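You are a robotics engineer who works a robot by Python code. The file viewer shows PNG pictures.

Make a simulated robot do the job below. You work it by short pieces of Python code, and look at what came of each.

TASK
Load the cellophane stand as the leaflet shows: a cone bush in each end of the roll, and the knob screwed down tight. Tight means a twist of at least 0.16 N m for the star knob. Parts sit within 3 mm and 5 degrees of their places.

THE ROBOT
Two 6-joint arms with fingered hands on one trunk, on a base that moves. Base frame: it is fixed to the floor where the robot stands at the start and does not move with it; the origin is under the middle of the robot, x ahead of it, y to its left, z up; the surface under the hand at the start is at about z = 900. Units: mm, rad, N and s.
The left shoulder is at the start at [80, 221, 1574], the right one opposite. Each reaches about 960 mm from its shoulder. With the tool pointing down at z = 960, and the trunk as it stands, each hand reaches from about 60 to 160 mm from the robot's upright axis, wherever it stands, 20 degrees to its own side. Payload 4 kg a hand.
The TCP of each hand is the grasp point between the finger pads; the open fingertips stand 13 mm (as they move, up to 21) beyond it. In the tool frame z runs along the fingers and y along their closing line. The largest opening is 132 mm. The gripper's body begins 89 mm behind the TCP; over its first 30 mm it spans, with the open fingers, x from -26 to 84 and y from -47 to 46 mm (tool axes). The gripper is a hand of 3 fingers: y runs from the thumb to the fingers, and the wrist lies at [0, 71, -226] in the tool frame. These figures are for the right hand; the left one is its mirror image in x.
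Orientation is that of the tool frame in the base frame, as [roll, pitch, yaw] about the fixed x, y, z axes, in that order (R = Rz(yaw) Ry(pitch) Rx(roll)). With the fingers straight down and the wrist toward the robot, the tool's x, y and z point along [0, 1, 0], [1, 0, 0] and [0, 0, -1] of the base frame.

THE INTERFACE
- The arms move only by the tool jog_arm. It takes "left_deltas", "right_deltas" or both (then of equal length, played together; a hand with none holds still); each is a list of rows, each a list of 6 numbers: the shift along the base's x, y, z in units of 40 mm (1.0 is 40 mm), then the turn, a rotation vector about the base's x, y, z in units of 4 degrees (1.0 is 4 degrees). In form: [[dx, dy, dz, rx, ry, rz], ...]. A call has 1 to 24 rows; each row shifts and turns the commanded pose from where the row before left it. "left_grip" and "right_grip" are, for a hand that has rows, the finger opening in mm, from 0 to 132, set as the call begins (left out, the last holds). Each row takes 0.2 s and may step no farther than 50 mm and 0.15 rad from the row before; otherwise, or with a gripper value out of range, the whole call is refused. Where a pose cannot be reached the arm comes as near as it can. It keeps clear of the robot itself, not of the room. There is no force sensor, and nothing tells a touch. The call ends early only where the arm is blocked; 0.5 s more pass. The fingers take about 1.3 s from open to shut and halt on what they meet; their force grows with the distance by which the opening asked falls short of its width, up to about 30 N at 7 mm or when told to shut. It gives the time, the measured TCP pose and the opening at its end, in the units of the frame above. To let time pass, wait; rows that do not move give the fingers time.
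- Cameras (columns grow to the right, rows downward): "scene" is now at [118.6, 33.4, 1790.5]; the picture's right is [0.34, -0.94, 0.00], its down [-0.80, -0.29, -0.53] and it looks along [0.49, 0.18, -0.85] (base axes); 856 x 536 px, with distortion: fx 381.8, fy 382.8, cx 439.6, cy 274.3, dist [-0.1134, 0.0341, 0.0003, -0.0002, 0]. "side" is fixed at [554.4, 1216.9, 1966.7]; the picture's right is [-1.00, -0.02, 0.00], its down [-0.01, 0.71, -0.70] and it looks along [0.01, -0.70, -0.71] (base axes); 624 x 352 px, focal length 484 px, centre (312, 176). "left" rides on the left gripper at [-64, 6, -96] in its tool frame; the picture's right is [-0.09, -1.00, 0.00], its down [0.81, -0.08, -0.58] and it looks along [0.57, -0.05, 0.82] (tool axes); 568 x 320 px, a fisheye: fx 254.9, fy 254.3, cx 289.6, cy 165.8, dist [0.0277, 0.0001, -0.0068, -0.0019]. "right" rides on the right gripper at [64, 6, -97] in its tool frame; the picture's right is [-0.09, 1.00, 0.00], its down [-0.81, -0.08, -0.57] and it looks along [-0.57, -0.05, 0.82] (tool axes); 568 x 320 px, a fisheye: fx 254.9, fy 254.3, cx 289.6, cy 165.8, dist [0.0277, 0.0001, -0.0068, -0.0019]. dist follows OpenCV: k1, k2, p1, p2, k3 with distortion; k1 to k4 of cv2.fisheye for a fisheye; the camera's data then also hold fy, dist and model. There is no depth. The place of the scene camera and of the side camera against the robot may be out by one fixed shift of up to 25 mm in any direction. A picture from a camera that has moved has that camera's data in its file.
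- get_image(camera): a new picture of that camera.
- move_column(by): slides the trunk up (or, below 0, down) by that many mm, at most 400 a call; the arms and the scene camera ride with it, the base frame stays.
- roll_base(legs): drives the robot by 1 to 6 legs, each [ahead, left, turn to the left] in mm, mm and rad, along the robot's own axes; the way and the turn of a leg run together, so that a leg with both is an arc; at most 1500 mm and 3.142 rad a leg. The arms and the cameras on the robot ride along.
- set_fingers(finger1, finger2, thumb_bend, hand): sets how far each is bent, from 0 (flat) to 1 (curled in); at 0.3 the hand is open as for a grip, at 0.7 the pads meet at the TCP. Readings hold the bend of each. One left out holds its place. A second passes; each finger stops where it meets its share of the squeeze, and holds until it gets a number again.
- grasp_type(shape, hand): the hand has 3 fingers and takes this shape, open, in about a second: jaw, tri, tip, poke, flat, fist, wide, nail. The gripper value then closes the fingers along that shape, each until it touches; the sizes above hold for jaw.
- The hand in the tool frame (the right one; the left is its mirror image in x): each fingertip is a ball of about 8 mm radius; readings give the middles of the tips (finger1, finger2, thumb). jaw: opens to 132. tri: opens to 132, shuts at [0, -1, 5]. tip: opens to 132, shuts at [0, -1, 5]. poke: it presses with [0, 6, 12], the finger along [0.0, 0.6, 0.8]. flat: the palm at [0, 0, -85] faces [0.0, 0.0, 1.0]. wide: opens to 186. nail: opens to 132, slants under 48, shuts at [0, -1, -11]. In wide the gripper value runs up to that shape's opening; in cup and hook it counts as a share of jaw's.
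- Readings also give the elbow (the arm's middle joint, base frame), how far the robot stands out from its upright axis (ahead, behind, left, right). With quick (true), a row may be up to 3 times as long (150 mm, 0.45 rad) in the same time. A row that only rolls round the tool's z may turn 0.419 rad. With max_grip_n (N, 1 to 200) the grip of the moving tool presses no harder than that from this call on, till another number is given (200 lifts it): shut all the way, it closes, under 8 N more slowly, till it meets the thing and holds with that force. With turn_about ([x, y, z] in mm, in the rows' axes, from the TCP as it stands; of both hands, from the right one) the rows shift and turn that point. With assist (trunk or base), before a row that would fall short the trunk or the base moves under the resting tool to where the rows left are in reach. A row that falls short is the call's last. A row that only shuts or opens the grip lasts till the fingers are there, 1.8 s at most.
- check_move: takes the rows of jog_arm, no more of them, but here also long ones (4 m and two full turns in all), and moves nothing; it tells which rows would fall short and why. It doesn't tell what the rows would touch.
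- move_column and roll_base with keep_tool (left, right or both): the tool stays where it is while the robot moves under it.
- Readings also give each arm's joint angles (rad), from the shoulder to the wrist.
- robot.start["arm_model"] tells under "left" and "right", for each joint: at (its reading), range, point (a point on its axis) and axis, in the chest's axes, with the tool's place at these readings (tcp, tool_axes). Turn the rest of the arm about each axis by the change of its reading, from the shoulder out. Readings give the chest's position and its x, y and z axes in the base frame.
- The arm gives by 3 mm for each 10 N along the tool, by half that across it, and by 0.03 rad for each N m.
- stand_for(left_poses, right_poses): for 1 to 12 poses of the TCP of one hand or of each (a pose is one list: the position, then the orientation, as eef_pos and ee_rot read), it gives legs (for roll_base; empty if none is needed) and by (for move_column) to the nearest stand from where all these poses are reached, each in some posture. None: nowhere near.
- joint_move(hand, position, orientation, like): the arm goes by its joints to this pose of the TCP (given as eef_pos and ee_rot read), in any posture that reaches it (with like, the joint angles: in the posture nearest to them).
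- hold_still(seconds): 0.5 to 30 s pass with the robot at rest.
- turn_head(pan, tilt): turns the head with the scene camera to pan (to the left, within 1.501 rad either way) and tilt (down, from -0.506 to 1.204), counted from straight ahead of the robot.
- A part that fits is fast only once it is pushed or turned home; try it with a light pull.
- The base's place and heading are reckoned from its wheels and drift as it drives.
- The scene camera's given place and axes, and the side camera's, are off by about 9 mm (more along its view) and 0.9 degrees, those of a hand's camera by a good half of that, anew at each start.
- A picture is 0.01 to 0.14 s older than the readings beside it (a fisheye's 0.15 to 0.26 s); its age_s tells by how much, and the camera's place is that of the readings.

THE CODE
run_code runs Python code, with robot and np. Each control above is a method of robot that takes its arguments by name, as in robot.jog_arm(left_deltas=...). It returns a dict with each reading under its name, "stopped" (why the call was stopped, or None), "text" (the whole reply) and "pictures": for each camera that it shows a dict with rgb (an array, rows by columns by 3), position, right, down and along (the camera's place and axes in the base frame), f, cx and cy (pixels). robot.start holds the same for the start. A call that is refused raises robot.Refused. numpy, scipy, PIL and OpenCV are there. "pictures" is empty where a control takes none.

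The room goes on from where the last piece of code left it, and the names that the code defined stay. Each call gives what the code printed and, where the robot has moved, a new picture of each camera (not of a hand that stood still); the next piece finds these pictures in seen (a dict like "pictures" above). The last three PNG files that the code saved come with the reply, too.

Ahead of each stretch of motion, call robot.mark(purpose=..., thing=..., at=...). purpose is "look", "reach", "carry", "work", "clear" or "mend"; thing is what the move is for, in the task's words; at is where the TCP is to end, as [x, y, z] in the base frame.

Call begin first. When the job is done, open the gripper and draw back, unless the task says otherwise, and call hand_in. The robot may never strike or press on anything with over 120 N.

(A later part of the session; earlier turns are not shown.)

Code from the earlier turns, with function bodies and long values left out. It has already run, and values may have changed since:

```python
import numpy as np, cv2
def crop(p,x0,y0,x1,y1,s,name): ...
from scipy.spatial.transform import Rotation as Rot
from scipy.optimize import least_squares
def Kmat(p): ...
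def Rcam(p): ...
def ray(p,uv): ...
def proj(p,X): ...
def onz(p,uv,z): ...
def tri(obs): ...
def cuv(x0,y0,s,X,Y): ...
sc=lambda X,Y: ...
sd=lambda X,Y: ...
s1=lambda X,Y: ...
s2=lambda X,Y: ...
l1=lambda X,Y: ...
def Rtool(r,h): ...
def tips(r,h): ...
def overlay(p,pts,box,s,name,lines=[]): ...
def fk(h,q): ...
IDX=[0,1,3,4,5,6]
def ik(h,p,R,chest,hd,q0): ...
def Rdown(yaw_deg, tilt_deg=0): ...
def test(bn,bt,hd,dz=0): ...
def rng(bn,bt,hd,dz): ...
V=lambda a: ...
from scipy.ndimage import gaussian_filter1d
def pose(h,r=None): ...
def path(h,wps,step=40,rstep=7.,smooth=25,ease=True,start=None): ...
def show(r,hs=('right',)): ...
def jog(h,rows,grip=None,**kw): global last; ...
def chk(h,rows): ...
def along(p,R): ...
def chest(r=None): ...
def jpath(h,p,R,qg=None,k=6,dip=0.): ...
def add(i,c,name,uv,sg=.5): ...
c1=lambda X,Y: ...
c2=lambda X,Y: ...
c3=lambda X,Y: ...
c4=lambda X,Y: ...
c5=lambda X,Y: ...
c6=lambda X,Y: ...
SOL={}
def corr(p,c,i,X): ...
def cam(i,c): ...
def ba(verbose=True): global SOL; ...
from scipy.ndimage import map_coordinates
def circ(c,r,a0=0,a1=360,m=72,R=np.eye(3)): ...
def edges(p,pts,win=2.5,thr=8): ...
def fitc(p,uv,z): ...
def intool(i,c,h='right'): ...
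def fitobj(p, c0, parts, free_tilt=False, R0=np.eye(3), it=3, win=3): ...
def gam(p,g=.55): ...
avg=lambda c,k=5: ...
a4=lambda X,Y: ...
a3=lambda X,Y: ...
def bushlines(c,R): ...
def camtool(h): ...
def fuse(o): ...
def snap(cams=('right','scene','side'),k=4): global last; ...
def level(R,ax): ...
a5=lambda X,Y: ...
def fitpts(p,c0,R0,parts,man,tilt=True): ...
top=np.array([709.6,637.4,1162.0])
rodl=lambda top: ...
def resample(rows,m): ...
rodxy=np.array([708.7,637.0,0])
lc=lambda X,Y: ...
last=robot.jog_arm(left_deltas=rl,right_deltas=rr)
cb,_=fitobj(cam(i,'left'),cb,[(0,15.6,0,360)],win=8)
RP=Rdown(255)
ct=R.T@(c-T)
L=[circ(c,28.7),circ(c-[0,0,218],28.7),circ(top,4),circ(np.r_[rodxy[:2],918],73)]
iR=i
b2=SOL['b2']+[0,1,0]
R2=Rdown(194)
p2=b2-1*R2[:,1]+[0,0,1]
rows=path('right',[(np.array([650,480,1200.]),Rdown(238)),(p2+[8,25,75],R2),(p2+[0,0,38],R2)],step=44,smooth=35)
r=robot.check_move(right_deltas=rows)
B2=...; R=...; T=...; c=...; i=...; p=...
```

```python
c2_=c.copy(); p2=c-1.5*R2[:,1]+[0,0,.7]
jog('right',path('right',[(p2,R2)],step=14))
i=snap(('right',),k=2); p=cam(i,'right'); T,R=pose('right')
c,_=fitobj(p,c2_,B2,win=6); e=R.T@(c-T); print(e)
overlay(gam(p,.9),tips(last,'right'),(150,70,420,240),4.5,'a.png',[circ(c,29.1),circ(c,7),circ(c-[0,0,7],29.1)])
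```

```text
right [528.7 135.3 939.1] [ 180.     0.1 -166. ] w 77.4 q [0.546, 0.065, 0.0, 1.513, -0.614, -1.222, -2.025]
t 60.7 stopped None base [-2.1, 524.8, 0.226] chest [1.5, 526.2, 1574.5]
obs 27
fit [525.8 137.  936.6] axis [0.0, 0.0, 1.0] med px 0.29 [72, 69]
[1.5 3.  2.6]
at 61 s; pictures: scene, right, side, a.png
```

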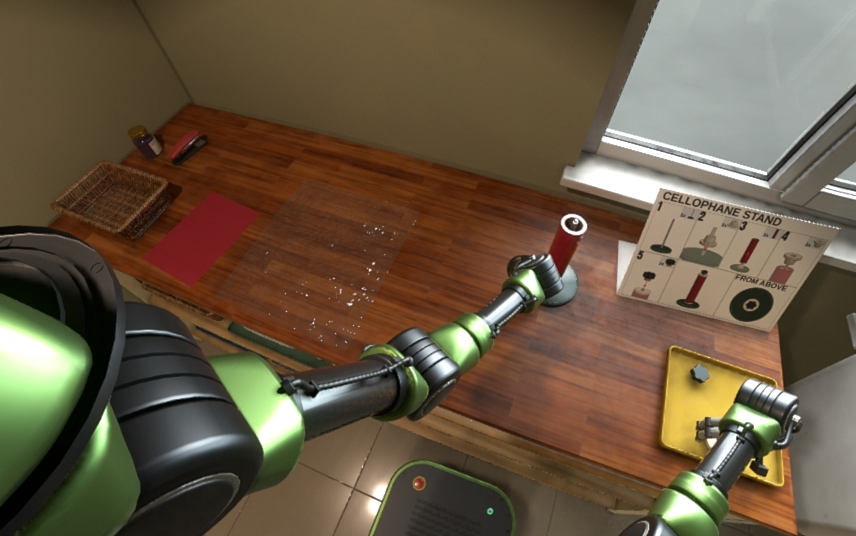

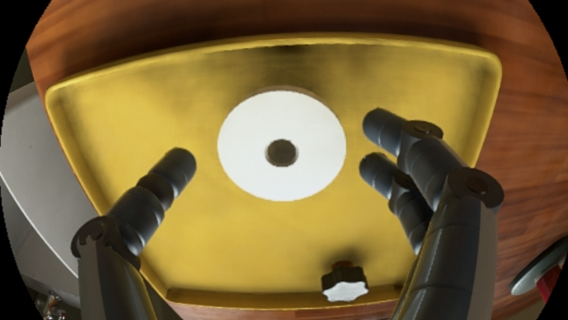

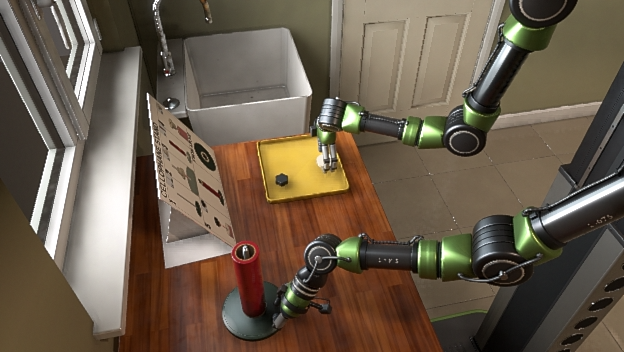

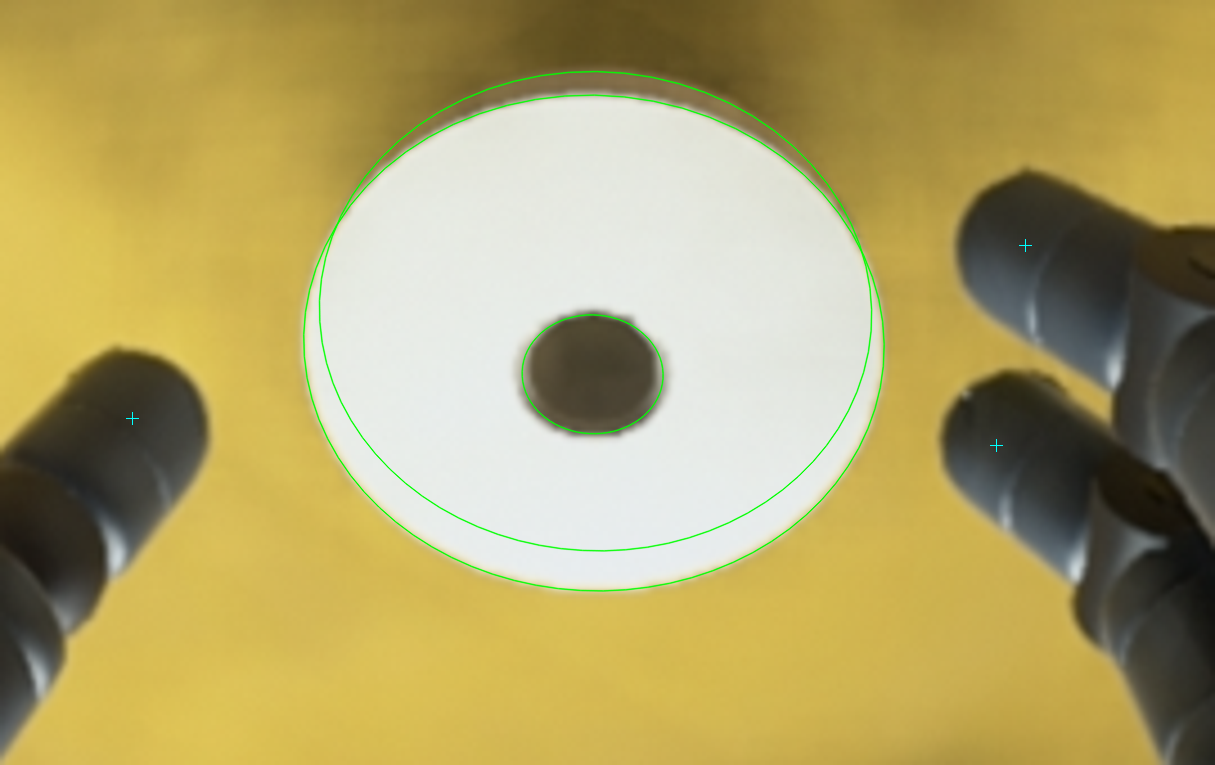

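```python
d=R@(e-[0,1.7,.4])
jog('right',[list(d/40)+[0,0,0],[0]*6,[0]*6,[0]*6],grip=0,max_grip_n=14)
T,R=pose('right')
robot.mark(purpose='carry',thing='upper cone bush',at=[709,637,1156])
jog('right',path('right',[(T+[0,0,20],None),(T+[4,12,48],None)],step=20,smooth=6))
i=snap(('right','side'),k=2); p=cam(i,'right'); T,R=pose('right')
c,Rb=fitobj(p,T+R@[0,2,.5],B2,win=6,free_tilt=True); e=R.T@(c-T); print(e)
overlay(gam(p,.9),tips(last,'right'),(150,70,420,240),4.5,'a.png',[circ(c,29.1,R=Rb),circ(c,7,R=Rb),circ(c-7*Rb[:,2],29.1,R=Rb)])
```

```text
right [527.3 135.3 935.4] [ 180.     0.2 -166. ] w 51.2 q [0.545, 0.063, 0.0, 1.503, -0.618, -1.213, -2.014]
t 62.0 stopped None base [-2.1, 524.8, 0.226] chest [1.4, 526.3, 1574.5]
right [529.8 146.1 983.3] [ 180.     0.2 -166. ] w 49.9 q [0.517, 0.054, 0.0, 1.655, -0.602, -1.346, -2.073]
t 63.3 stopped None base [-2.1, 524.8, 0.226] chest [1.5, 526.4, 1574.5]
obs 28
fit [528.4 148.3 986.7] axis [-0.0, 0.007, 1.0] med px 0.29 [67, 64]
[ 0.7  2.1 -3.3]
at 63 s; pictures: scene, right, side, a.png
```

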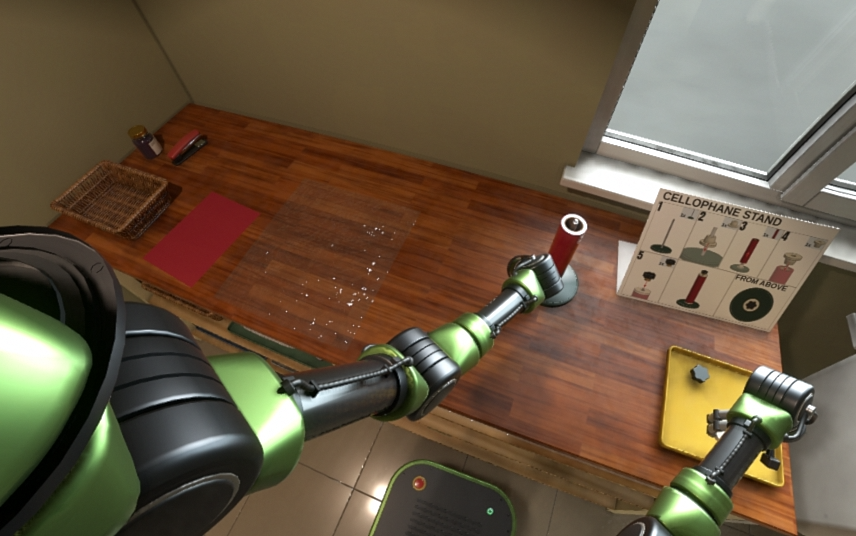

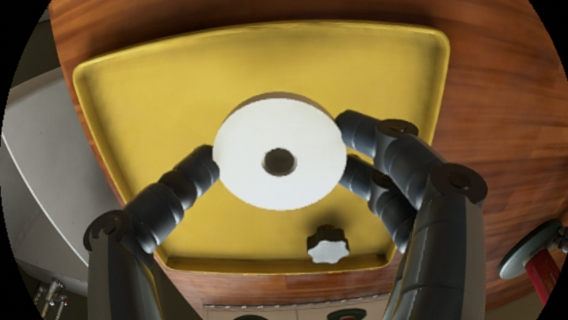

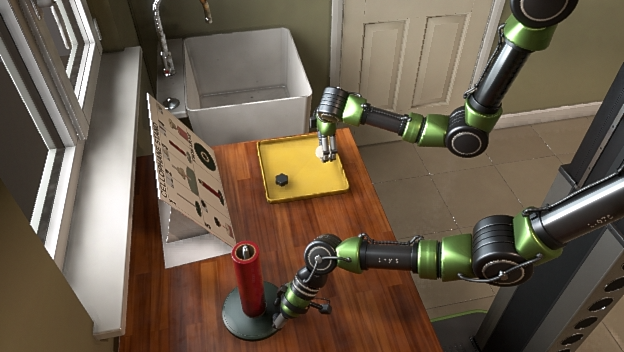

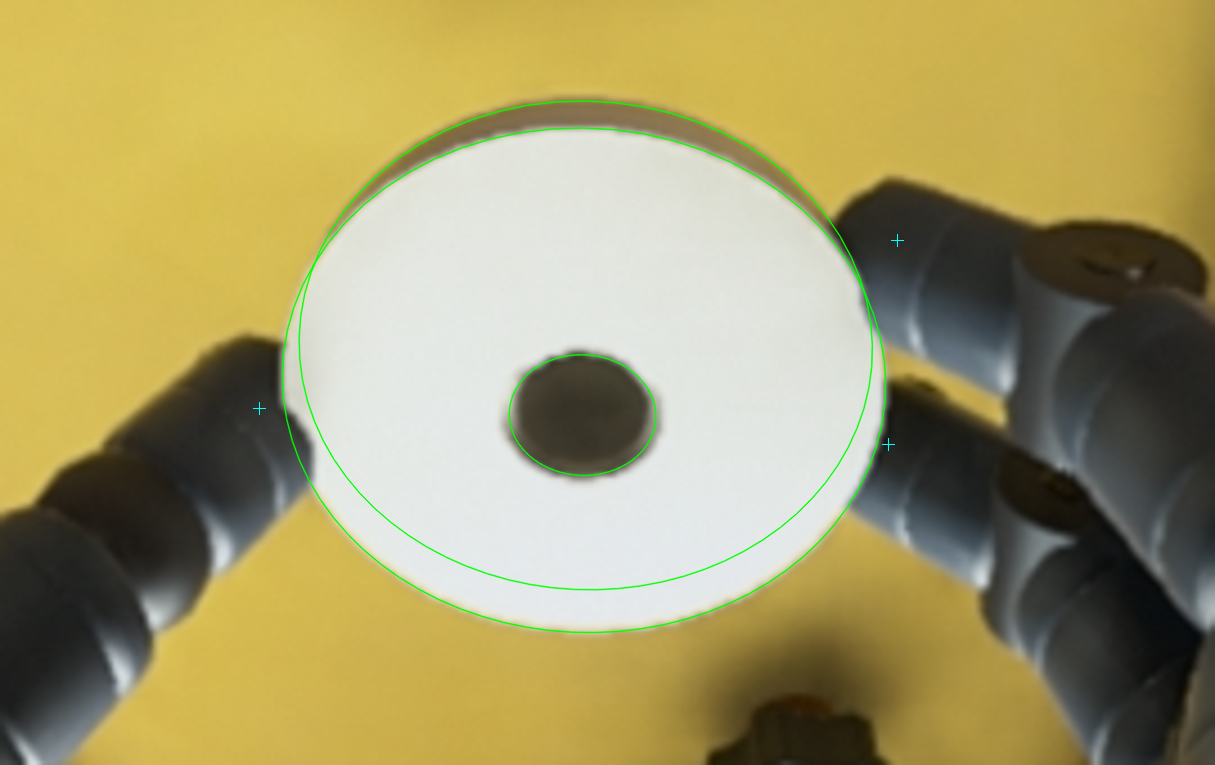

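```python
bt=e.copy(); bR=R.T@Rb
top=np.array([708.4,636.8,1162.5]); rollc=np.array([708.9,637.1,1147.6])
tg=top+[0,0,31.6+9]-RP@bt
rows=path('right',[(np.array([590,330,1150.]),Rdown(218)),(tg+[-18,-75,16],Rdown(250)),(tg,RP)],step=44,smooth=40)
r=robot.check_move(right_deltas=rows); print(len(rows),r['text'][:300])
if 'every row' in r['text']:
    jog('right',rows)
    i=snap(k=2); p=cam(i,'right'); T,R=pose('right')
    c,Rb=fitobj(p,T+R@bt,B2,win=4,free_tilt=True,R0=R@bR); print(R.T@(c-T))
    cr,_=fitobj(p,rollc,[(0,28.7,195,315),(0,21,215,295)],win=4)
    overlay(gam(p,.8),[],(170,20,390,230),4.5,'a.png',[circ(c,29.1,R=Rb),circ(c,7,R=Rb),circ(rollc,28.7),circ(rollc,19.3)])
    overlay(cam(i,'side'),[top],(215,205,285,275),12,'b.png',[circ(c,29.1,R=Rb),circ(c-31.6*Rb[:,2],15.6,R=Rb),circ(rollc,28.7)])
```

```text
15 every row is in reach
right fingertips at the last pose, as now bent (base frame): [[676.0, 634.0, 1196.0], [683.0, 657.0, 1196.0], [744.0, 628.0, 1197.0]]
right [ 710.2  637.6 1202.6] [ 179.9   -0.3 -105. ] w 50.1 q [-0.339, 0.742, 0.0, 1.26, -0.499, -1.494, -2.407]
t 67.1 stopped None base [-2.1, 524.8, 0.226] chest [1.9, 528.1, 1573.7]
obs 29
fit [ 707.4  635.9 1207. ] axis [0.019, 0.009, 1.0] med px 0.24 [56, 56]
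[ 1.2  1.5 -4. ]
fit [ 707.2  633.1 1167.3] axis [0.0, 0.0, 1.0] med px 0.44 [16, 13]
at 67 s; pictures: scene, right, side, a.png, b.png
```

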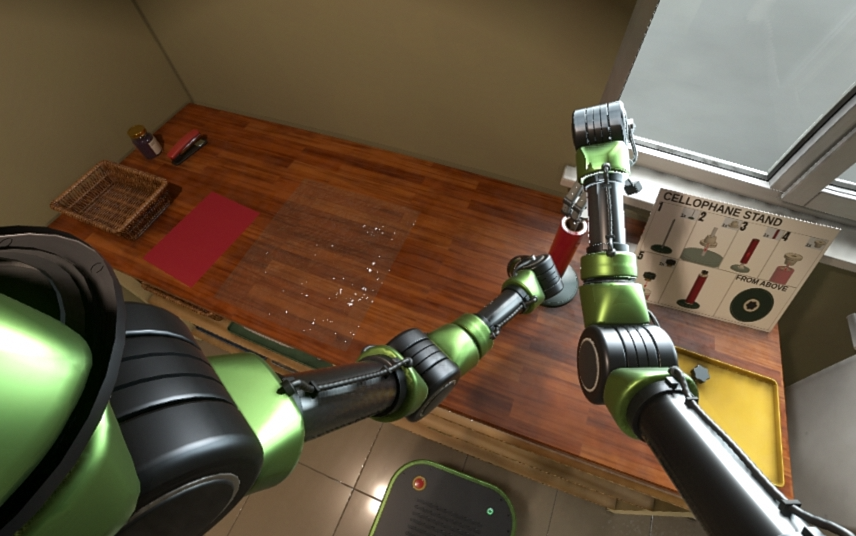

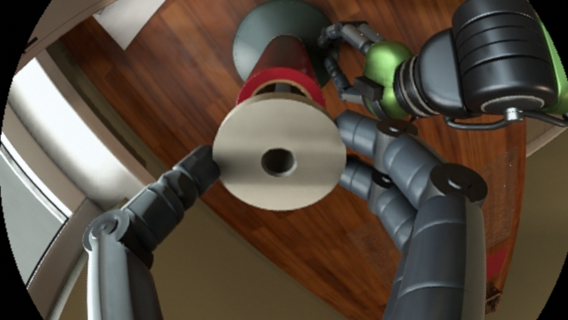

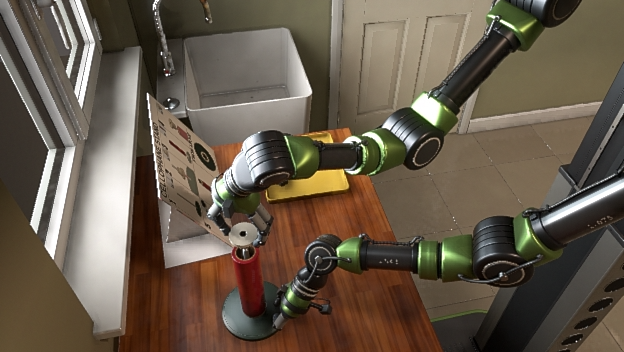

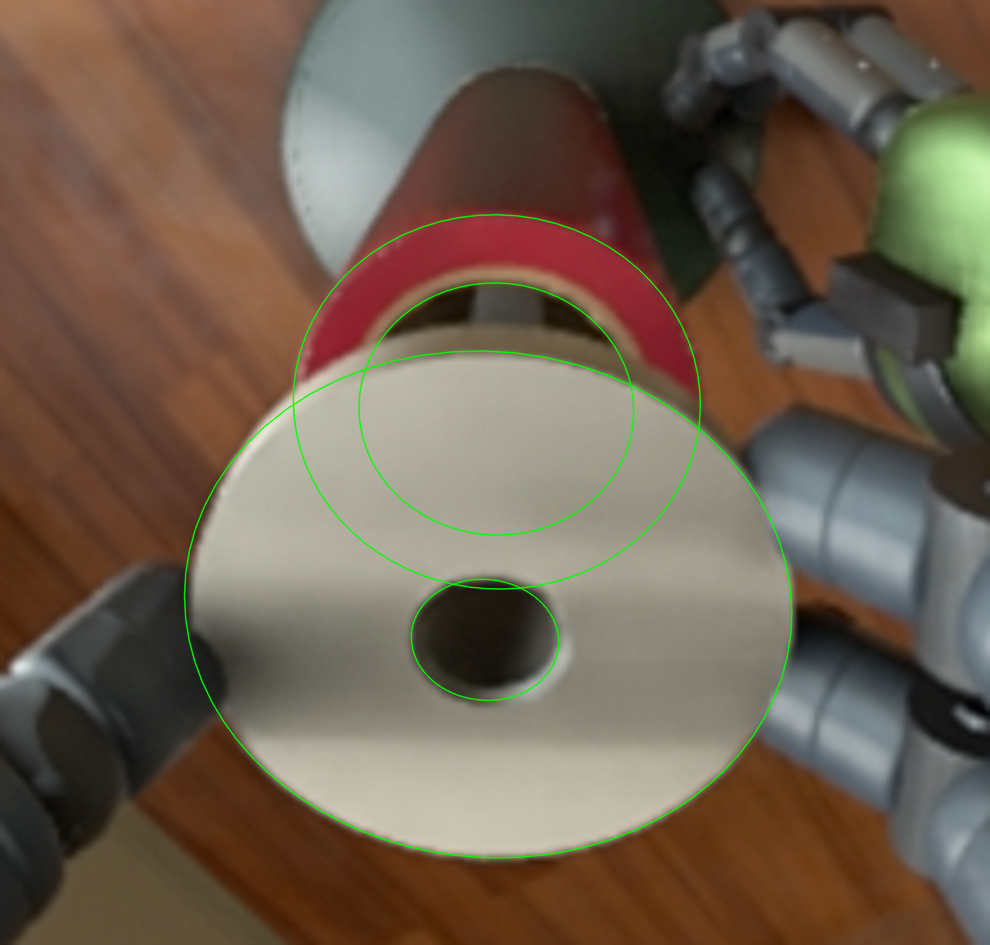

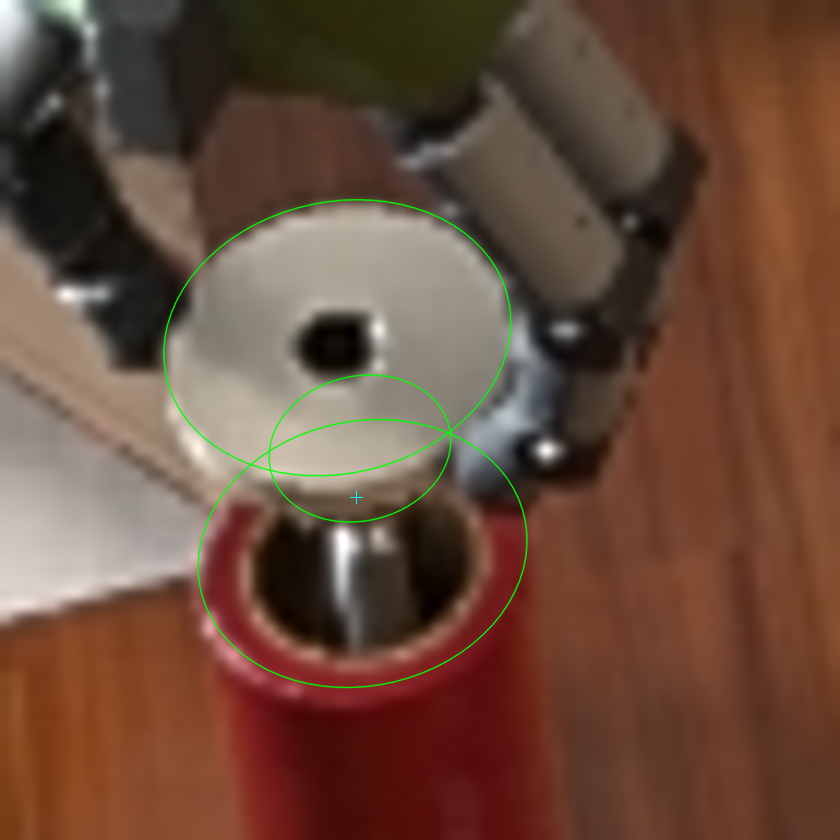

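```python
bt=R.T@(c-T); bR=R.T@Rb
jog('right',[[.6/40,1/40,-6/40,0,0,0],[0,0,-9/40,0,0,0],[0,0,-8/40,0,0,0],[0,0,-8/40,0,0,0],[0,0,-6/40,0,0,0]])
i=snap(('right','side'),k=2); p=cam(i,'right'); T,R=pose('right')
c,Rb=fitobj(p,T+R@bt,B2,win=4,free_tilt=True,R0=R@bR); print(R.T@(c-T))
overlay(gam(p,.8),[],(170,20,390,230),4.5,'a.png',[circ(c,29.1,R=Rb),circ(c,7,R=Rb),circ(rollc,28.7)])
```

```text
right [ 712.   637.6 1164.1] [ 179.9   -0.3 -105. ] w 50.0 q [-0.339, 0.714, 0.0, 1.19, -0.504, -1.41, -2.36]
t 68.5 stopped None base [-2.1, 524.8, 0.226] chest [1.6, 528.2, 1573.7]
obs 30
fit [ 709.6  636.6 1168.4] axis [0.025, 0.031, 0.999] med px 0.26 [52, 56]
[ 1.3  1.7 -4.1]
at 68 s; pictures: scene, right, side, a.png
```

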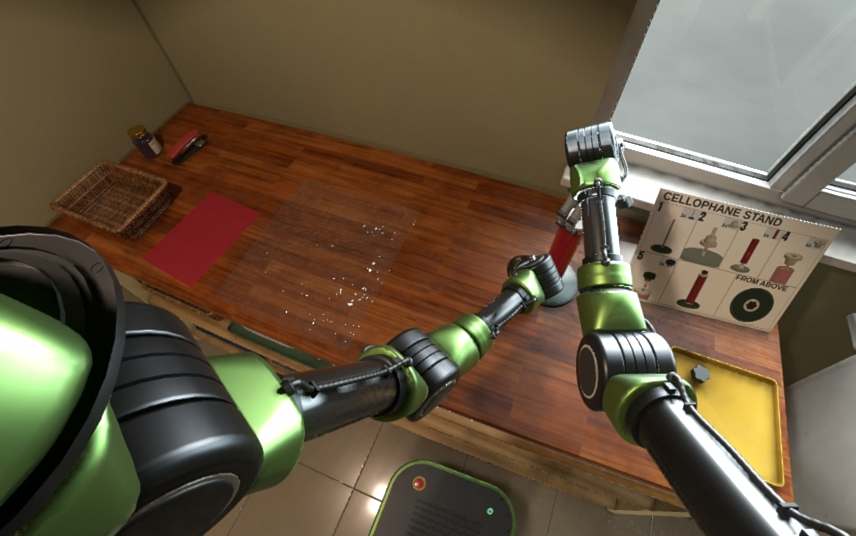

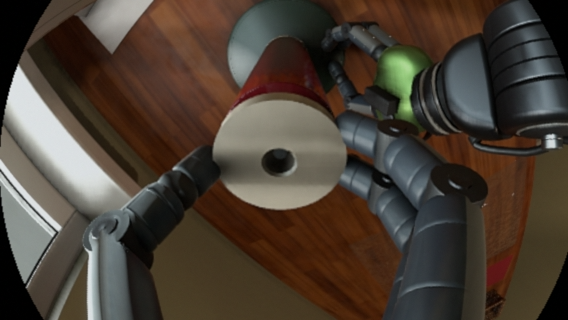

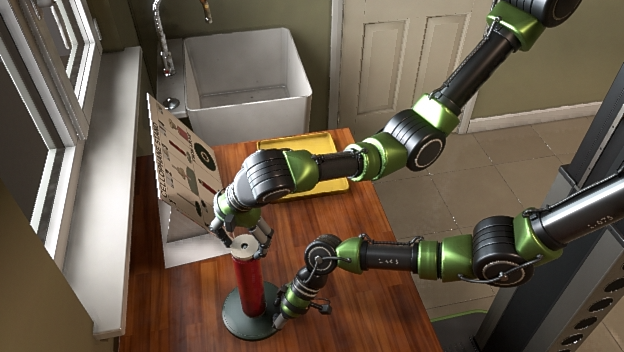

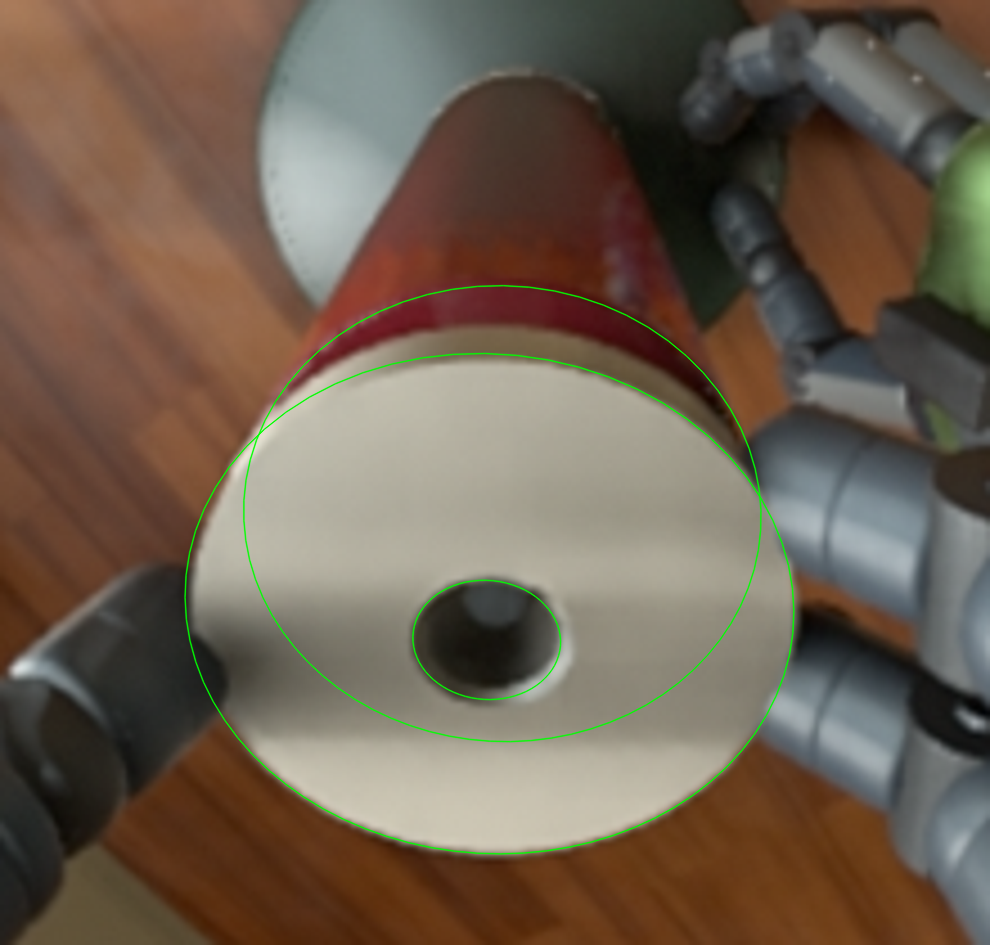

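```python
jog('right',[[-.3/40,0,-6/40,0,0,0],[0,0,-5/40,0,0,0],[0,0,-3.5/40,0,0,0]])
i=snap(('right',),k=2); p=cam(i,'right'); T,R=pose('right')
c,Rb=fitobj(p,T+R@bt,B2,win=4,free_tilt=True,R0=R@bR); print(R.T@(c-T))
overlay(gam(p,.8),[],(170,20,390,230),4.5,'a.png',[circ(c,29.1,R=Rb),circ(c,7,R=Rb),circ(rollc,28.7)])
if c[2]<1158:
    robot.mark(purpose='clear',thing='upper cone bush',at=list(T+[0,0,50]))
    jog('right',[[0]*6,[0]*6,[0]*6],grip=76)
    jog('right',path('right',[(T+[0,0,48],None)],step=25))
    i=snap(('right','side','left'),k=3); iB=i; p=cam(i,'right')
    c,Rb=fitobj(p,c,B2,win=4,free_tilt=True)
    overlay(gam(p,.8),[],(200,40,360,200),6,'b.png',[circ(c,29.1,R=Rb),circ(top,3.5)])
    crop(cam(i,'side'),215,215,295,345,8,'c.png')
```

```text
right [ 712.7  637.8 1150.4] [ 179.9   -0.2 -105. ] w 50.2 q [-0.339, 0.705, 0.0, 1.166, -0.506, -1.381, -2.344]
t 69.4 stopped None base [-2.1, 524.8, 0.226] chest [1.4, 527.3, 1573.3]
obs 31
fit [ 709.7  636.4 1154.2] axis [0.02, -0.002, 1.0] med px 0.22 [53, 49]
[ 1.4  1.6 -4. ]
right [ 712.5  638.6 1149.4] [ 179.9   -0.2 -105. ] w 74.8 q [-0.339, 0.703, 0.0, 1.164, -0.508, -1.377, -2.34]
t 71.1 stopped None base [-2.1, 524.8, 0.226] chest [2.4, 527.6, 1572.9]
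right [ 710.8  636.1 1197.4] [ 179.9   -0.2 -105. ] w 74.8 q [-0.337, 0.735, 0.0, 1.255, -0.499, -1.484, -2.402]
t 72.1 stopped None base [-2.1, 524.8, 0.226] chest [2.2, 527.5, 1572.9]
obs 32
fit [ 708.8  637.1 1155.8] axis [-0.01, -0.002, 1.0] med px 0.2 [68, 46]
at 72 s; pictures: scene, right, side, a.png, b.png, c.png
```

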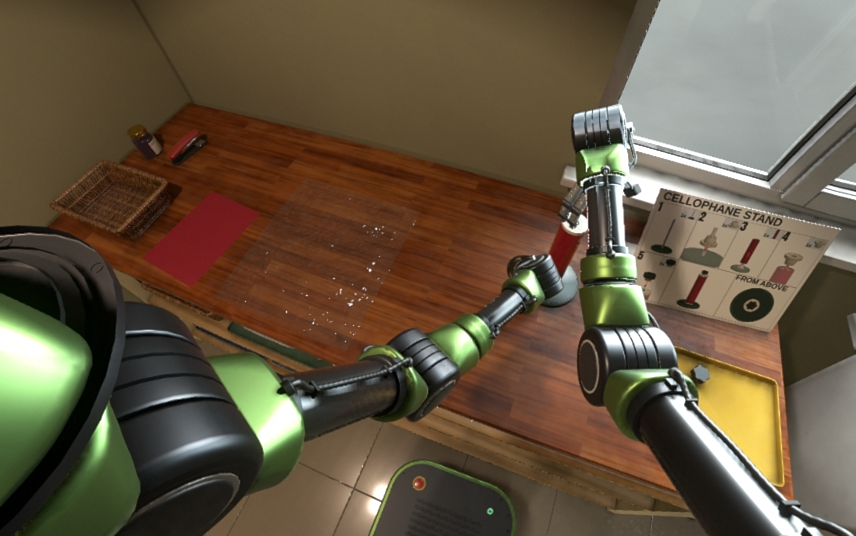

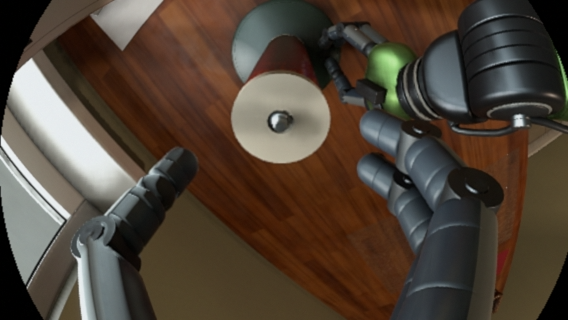

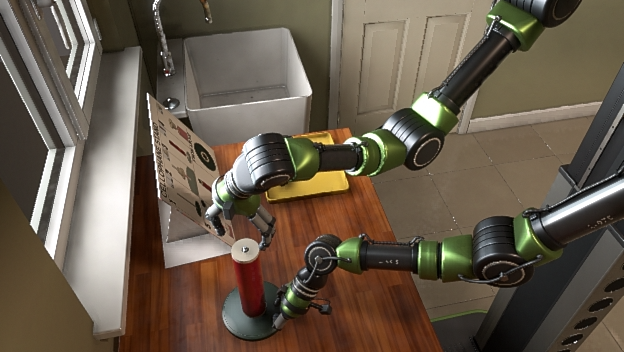

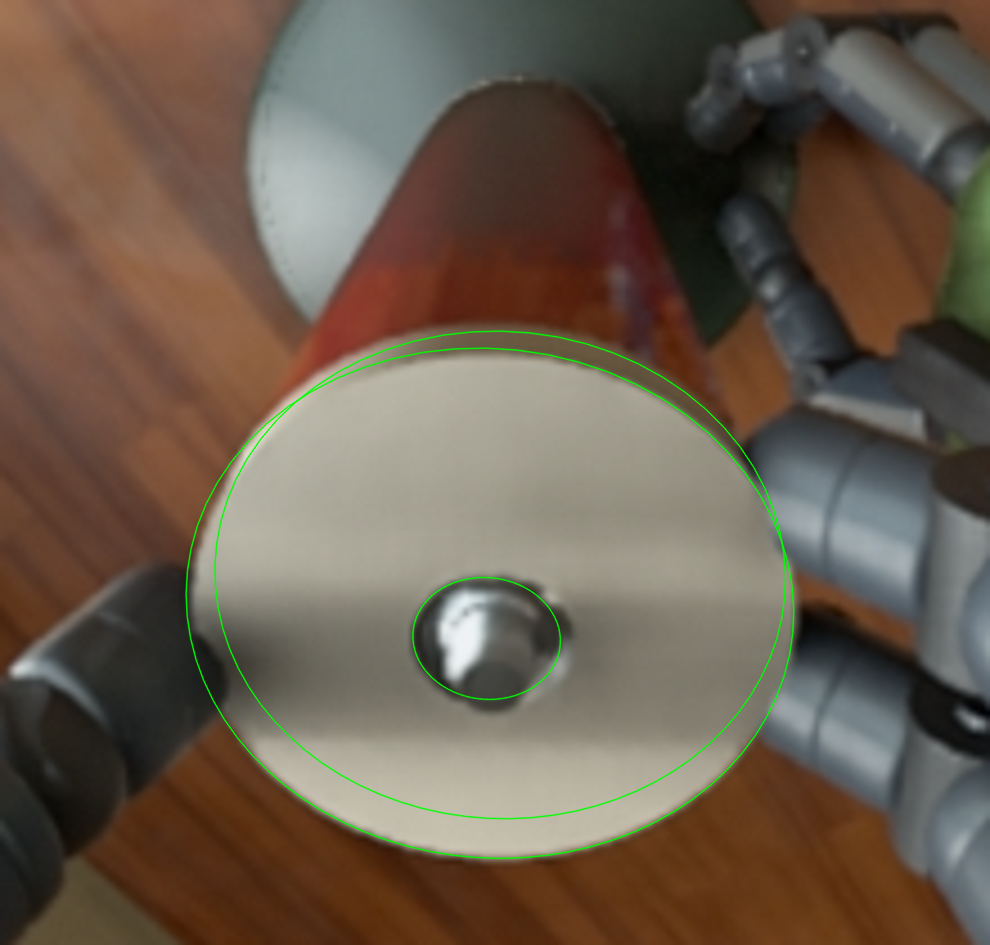

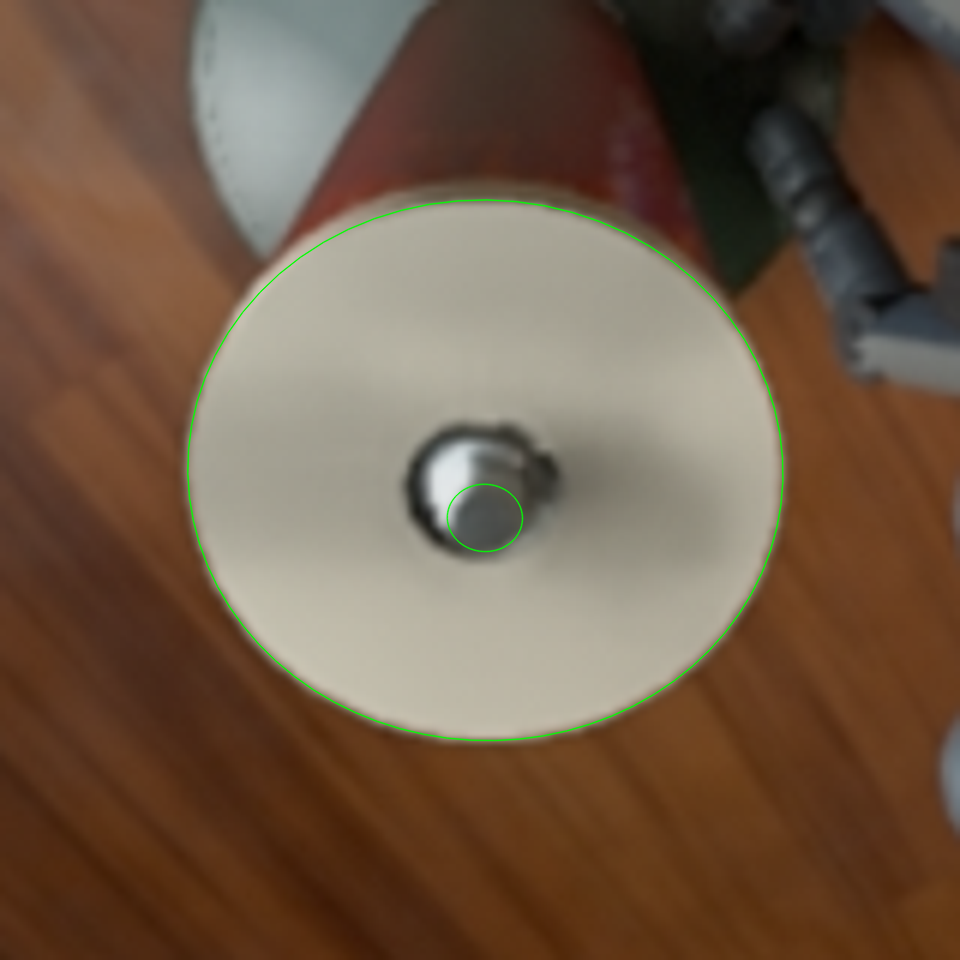

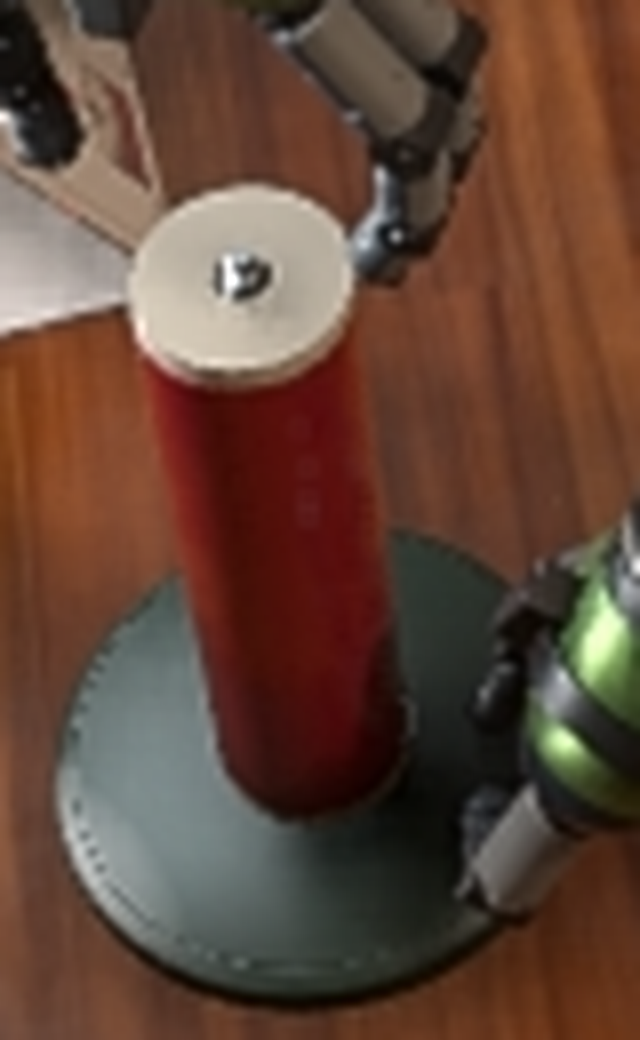

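```python
kn=SOL['kn'].copy()
def starfit_polar(p,c,z):
    im=np.asarray(p['rgb']).astype(np.float32); out=[]
    for a in np.radians(np.arange(0,360,3)):
        rs=np.arange(12,25,.1); uv=proj(p,np.c_[c[0]+rs*np.cos(a),c[1]+rs*np.sin(a),0*rs+z])
        v=np.array([map_coordinates(im[...,k],[uv[:,1],uv[:,0]],order=1) for k in range(3)])
        g=gaussian_filter1d(np.gradient(v[2]),5); j=g.argmin(); out.append((a,rs[j]))
    return np.array(out)
def harm(o):
    a,r=o.T; A=np.c_[np.ones_like(a),np.cos(a),np.sin(a),np.cos(6*a),np.sin(6*a),np.cos(12*a),np.sin(12*a)]
    x=least_squares(lambda x:A@x-r,np.r_[18,np.zeros(6)],loss='cauchy',f_scale=.3).x
    return x[0],x[1:3],np.hypot(*x[3:5]),np.degrees(np.arctan2(x[4],x[3]))/6,np.hypot(*x[5:7]),np.median(np.abs(A@x-r))
for i in (2,19,26,27):
    p=cam(i,'right'); c=kn.copy()
    for _ in range(3): h=harm(starfit_polar(p,c,kn[2])); c[:2]+=h[1]
    print(i,c,h)
p=cam(27,'right')
def star(c,ph,R=np.eye(3),r0=18.9,am=1.5,m=145):
    a=np.linspace(0,2*np.pi,m); r=r0+am*np.cos(6*(a-np.radians(ph))); return np.array(c)+np.c_[r*np.cos(a),r*np.sin(a),0*a]@R.T
overlay(gam(p,.6),[],(300,240,390,315),11,'a.png',[star(c,h[3]),star(c-[0,0,13],h[3]),circ(c-[0,0,27],9)])
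crop(gam(cam(2,'right'),.6),275,70,345,130,14,'b.png')
```

```text
2 [661.2 209.1 932.5] (np.float64(18.825854744722548), array([-0.,  0.]), np.float64(1.8327546784597846), np.float64(-27.782338298340772), np.float64(0.1519321401741755), np.float64(0.30391494449671796))
19 [662.4 210.5 932.5] (np.float64(18.894382317329477), array([0. , 0.1]), np.float64(1.6633833283767103), np.float64(-28.41086428406898), np.float64(0.16655916292343487), np.float64(0.41552872665319107))
26 [662.5 209.3 932.5] (np.float64(18.727505444447864), array([-0.,  0.]), np.float64(1.855516036804981), np.float64(-28.274520977139534), np.float64(0.09862727197979616), np.float64(0.2003842022091593))
27 [659.7 210.7 932.5] (np.float64(18.69956497388272), array([0., 0.]), np.float64(1.8567550493734266), np.float64(-28.002225811980228), np.float64(0.11590033486442625), np.float64(0.1920336695405478))
at 72 s; pictures: a.png, b.png
```

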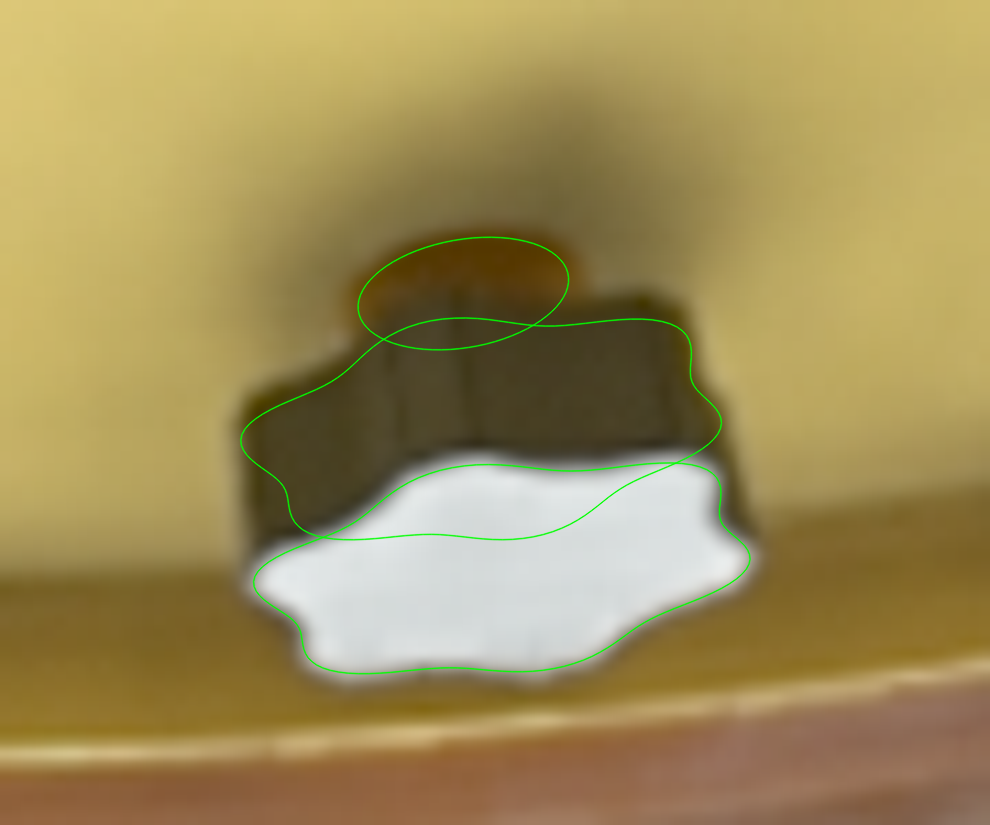

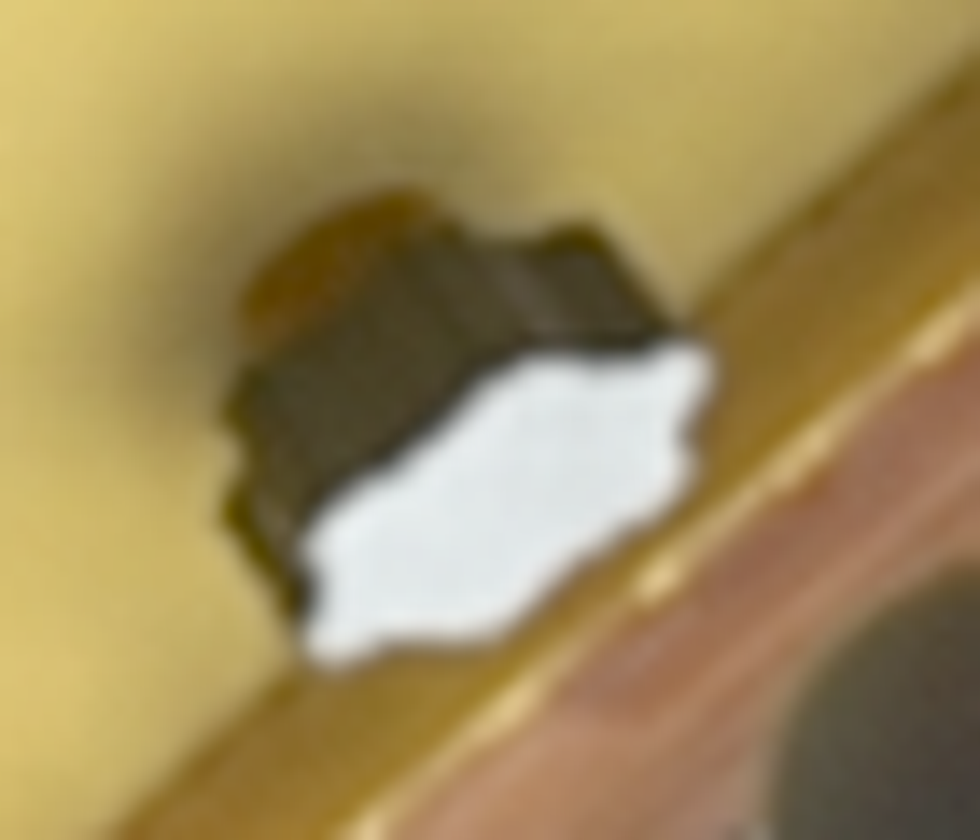

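```python
kn=np.array([661.5,209.9,932.5]); ch,C=chest()
for y in (182,242): print(y,np.round(ik('right',kn,Rdown(y),ch,.226,[.4,.4,0,1,-.4,-1.1,-2.4])[0],2).tolist())
q=[0,.6,0,.9,-.1,-1.6,-2.9]
for y in (292,288,285,280,250,220,200,190,185,180,175,170,165):
    q,e=ik('right',[709,637,1183],Rdown(y),ch,.226,q); print(y,np.round(q[IDX],2).tolist(),round(e,1))
RK=Rdown(242); pk=kn-[0,0,2.5]-3*RK[:,1]
rows=path('right',[(np.array([685,520,1205.]),Rdown(252)),(pk+[0,25,85],RK),(pk+[0,0,42],RK)],step=44,smooth=35)
r=robot.check_move(right_deltas=rows); print(len(rows),r['text'][:300])
```

```text
182 [0.31, 0.47, 0.0, 0.91, -0.71, -1.35, -1.55]
242 [0.4, 0.29, 0.0, 1.2, -0.27, -0.83, -2.71]
292 [-0.28, 0.67, 1.32, -0.1, -1.3, -3.0] 5.1
288 [-0.28, 0.67, 1.32, -0.13, -1.31, -2.96] 0.0
285 [-0.29, 0.67, 1.31, -0.17, -1.31, -2.9] 0.0
280 [-0.3, 0.68, 1.3, -0.23, -1.33, -2.81] 0.0
250 [-0.35, 0.74, 1.19, -0.54, -1.48, -2.29] 0.0
220 [-0.37, 0.86, 0.97, -0.7, -1.7, -1.82] 0.0
200 [-0.37, 0.97, 0.76, -0.71, -1.85, -1.49] 0.0
190 [-0.36, 1.03, 0.63, -0.67, -1.91, -1.31] 0.0
185 [-0.36, 1.07, 0.55, -0.65, -1.93, -1.21] 0.0
180 [-0.35, 1.12, 0.45, -0.61, -1.93, -1.11] 0.0
175 [-0.35, 1.21, 0.26, -0.57, -1.9, -0.98] 0.0
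170 [-0.34, 1.24, 0.21, -0.53, -1.91, -0.89] 2.8
165 [-0.34, 1.24, 0.21, -0.49, -1.94, -0.81] 5.6
13 every row is in reach
right fingertips at the last pose, as now bent (base frame): [[620.0, 220.0, 968.0], [631.0, 241.0, 968.0], [708.0, 187.0, 969.0]]
at 72 s; pictures: scene, side
```

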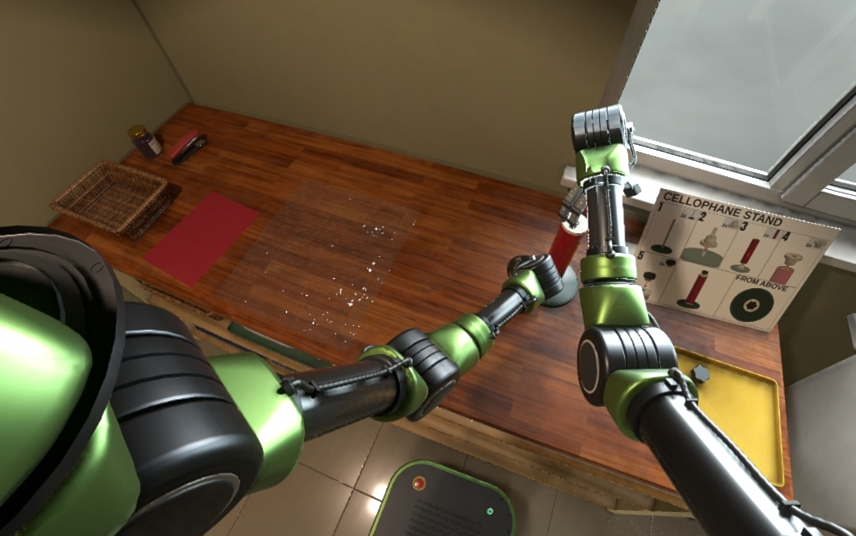

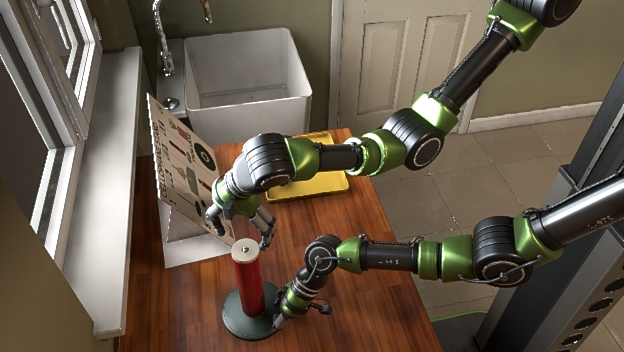

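```python
robot.mark(purpose='reach',thing='star knob',at=list(pk))
jog('right',rows,grip=58)
def fitstar(p,c0,ph0,R0=np.eye(3),free_tilt=False,win=4,fixz=False,mask=None,it=3,quiet=False):
    c=np.array(c0,float);ph=ph0;R=R0.copy();o=p['position']
    for k in range(it):
        pts=star(c,ph,R,18.75,1.85,181); e=edges(p,pts,win=win if k==0 else 2,thr=4)
        if mask is not None: e=e[mask(e)]
        d=ray(p,e)
        def f(x):
            Rx=Rot.from_rotvec(R@np.r_[x[4:6]/100,0]).as_matrix()@R if free_tilt else R
            ce=np.r_[x[:2],c0[2]] if fixz else x[:3]
            nz=Rx[:,2]; W=(o+d*(((ce-o)@nz)/(d@nz))[:,None]-ce)@Rx; a=np.arctan2(W[:,1],W[:,0])-np.radians(x[3])
            return (np.hypot(W[:,0],W[:,1])-18.75-1.85*np.cos(6*a))/np.sqrt(1+(.59*np.sin(6*a))**2)
        s=least_squares(f,np.r_[c,ph,0,0] if free_tilt else np.r_[c,ph],loss='cauchy',f_scale=.2); c=s.x[:3];ph=s.x[3]
        if fixz: c[2]=c0[2]
        if free_tilt: R=Rot.from_rotvec(R@np.r_[s.x[4:6]/100,0]).as_matrix()@R
    if not quiet: print('star',c,'phase',round(ph,1),'axis',np.round(R[:,2],3).tolist(),'med mm',round(float(np.median(np.abs(s.fun))),2),len(e))
    return c,ph,R
i=snap(('right',),k=3); p=cam(i,'right'); T,R=pose('right')
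c,ph,_=fitstar(p,kn,32,fixz=True); print(R.T@(c-T)); fitstar(p,c,ph)
overlay(gam(p,.7),[],(215,60,345,180),8,'a.png',[star(c,ph,r0=18.75,am=1.85),star(c-[0,0,15.5],ph,r0=18.75,am=1.85)])
```

```text
right [665.5 211.5 971.7] [ 179.9    0.  -118. ] w 57.9 q [0.403, 0.281, 0.0, 1.328, -0.243, -0.948, -2.758]
t 75.3 stopped None base [-2.1, 524.8, 0.226] chest [1.5, 527.2, 1574.4]
obs 33
star [661.  209.8 932.5] phase 32.7 axis [0.0, 0.0, 1.0] med mm 0.21 178
[ 3.1  3.  39.5]
star [661.1 209.9 932. ] phase 32.6 axis [0.0, 0.0, 1.0] med mm 0.18 177
at 75 s; pictures: scene, right, side, a.png
```

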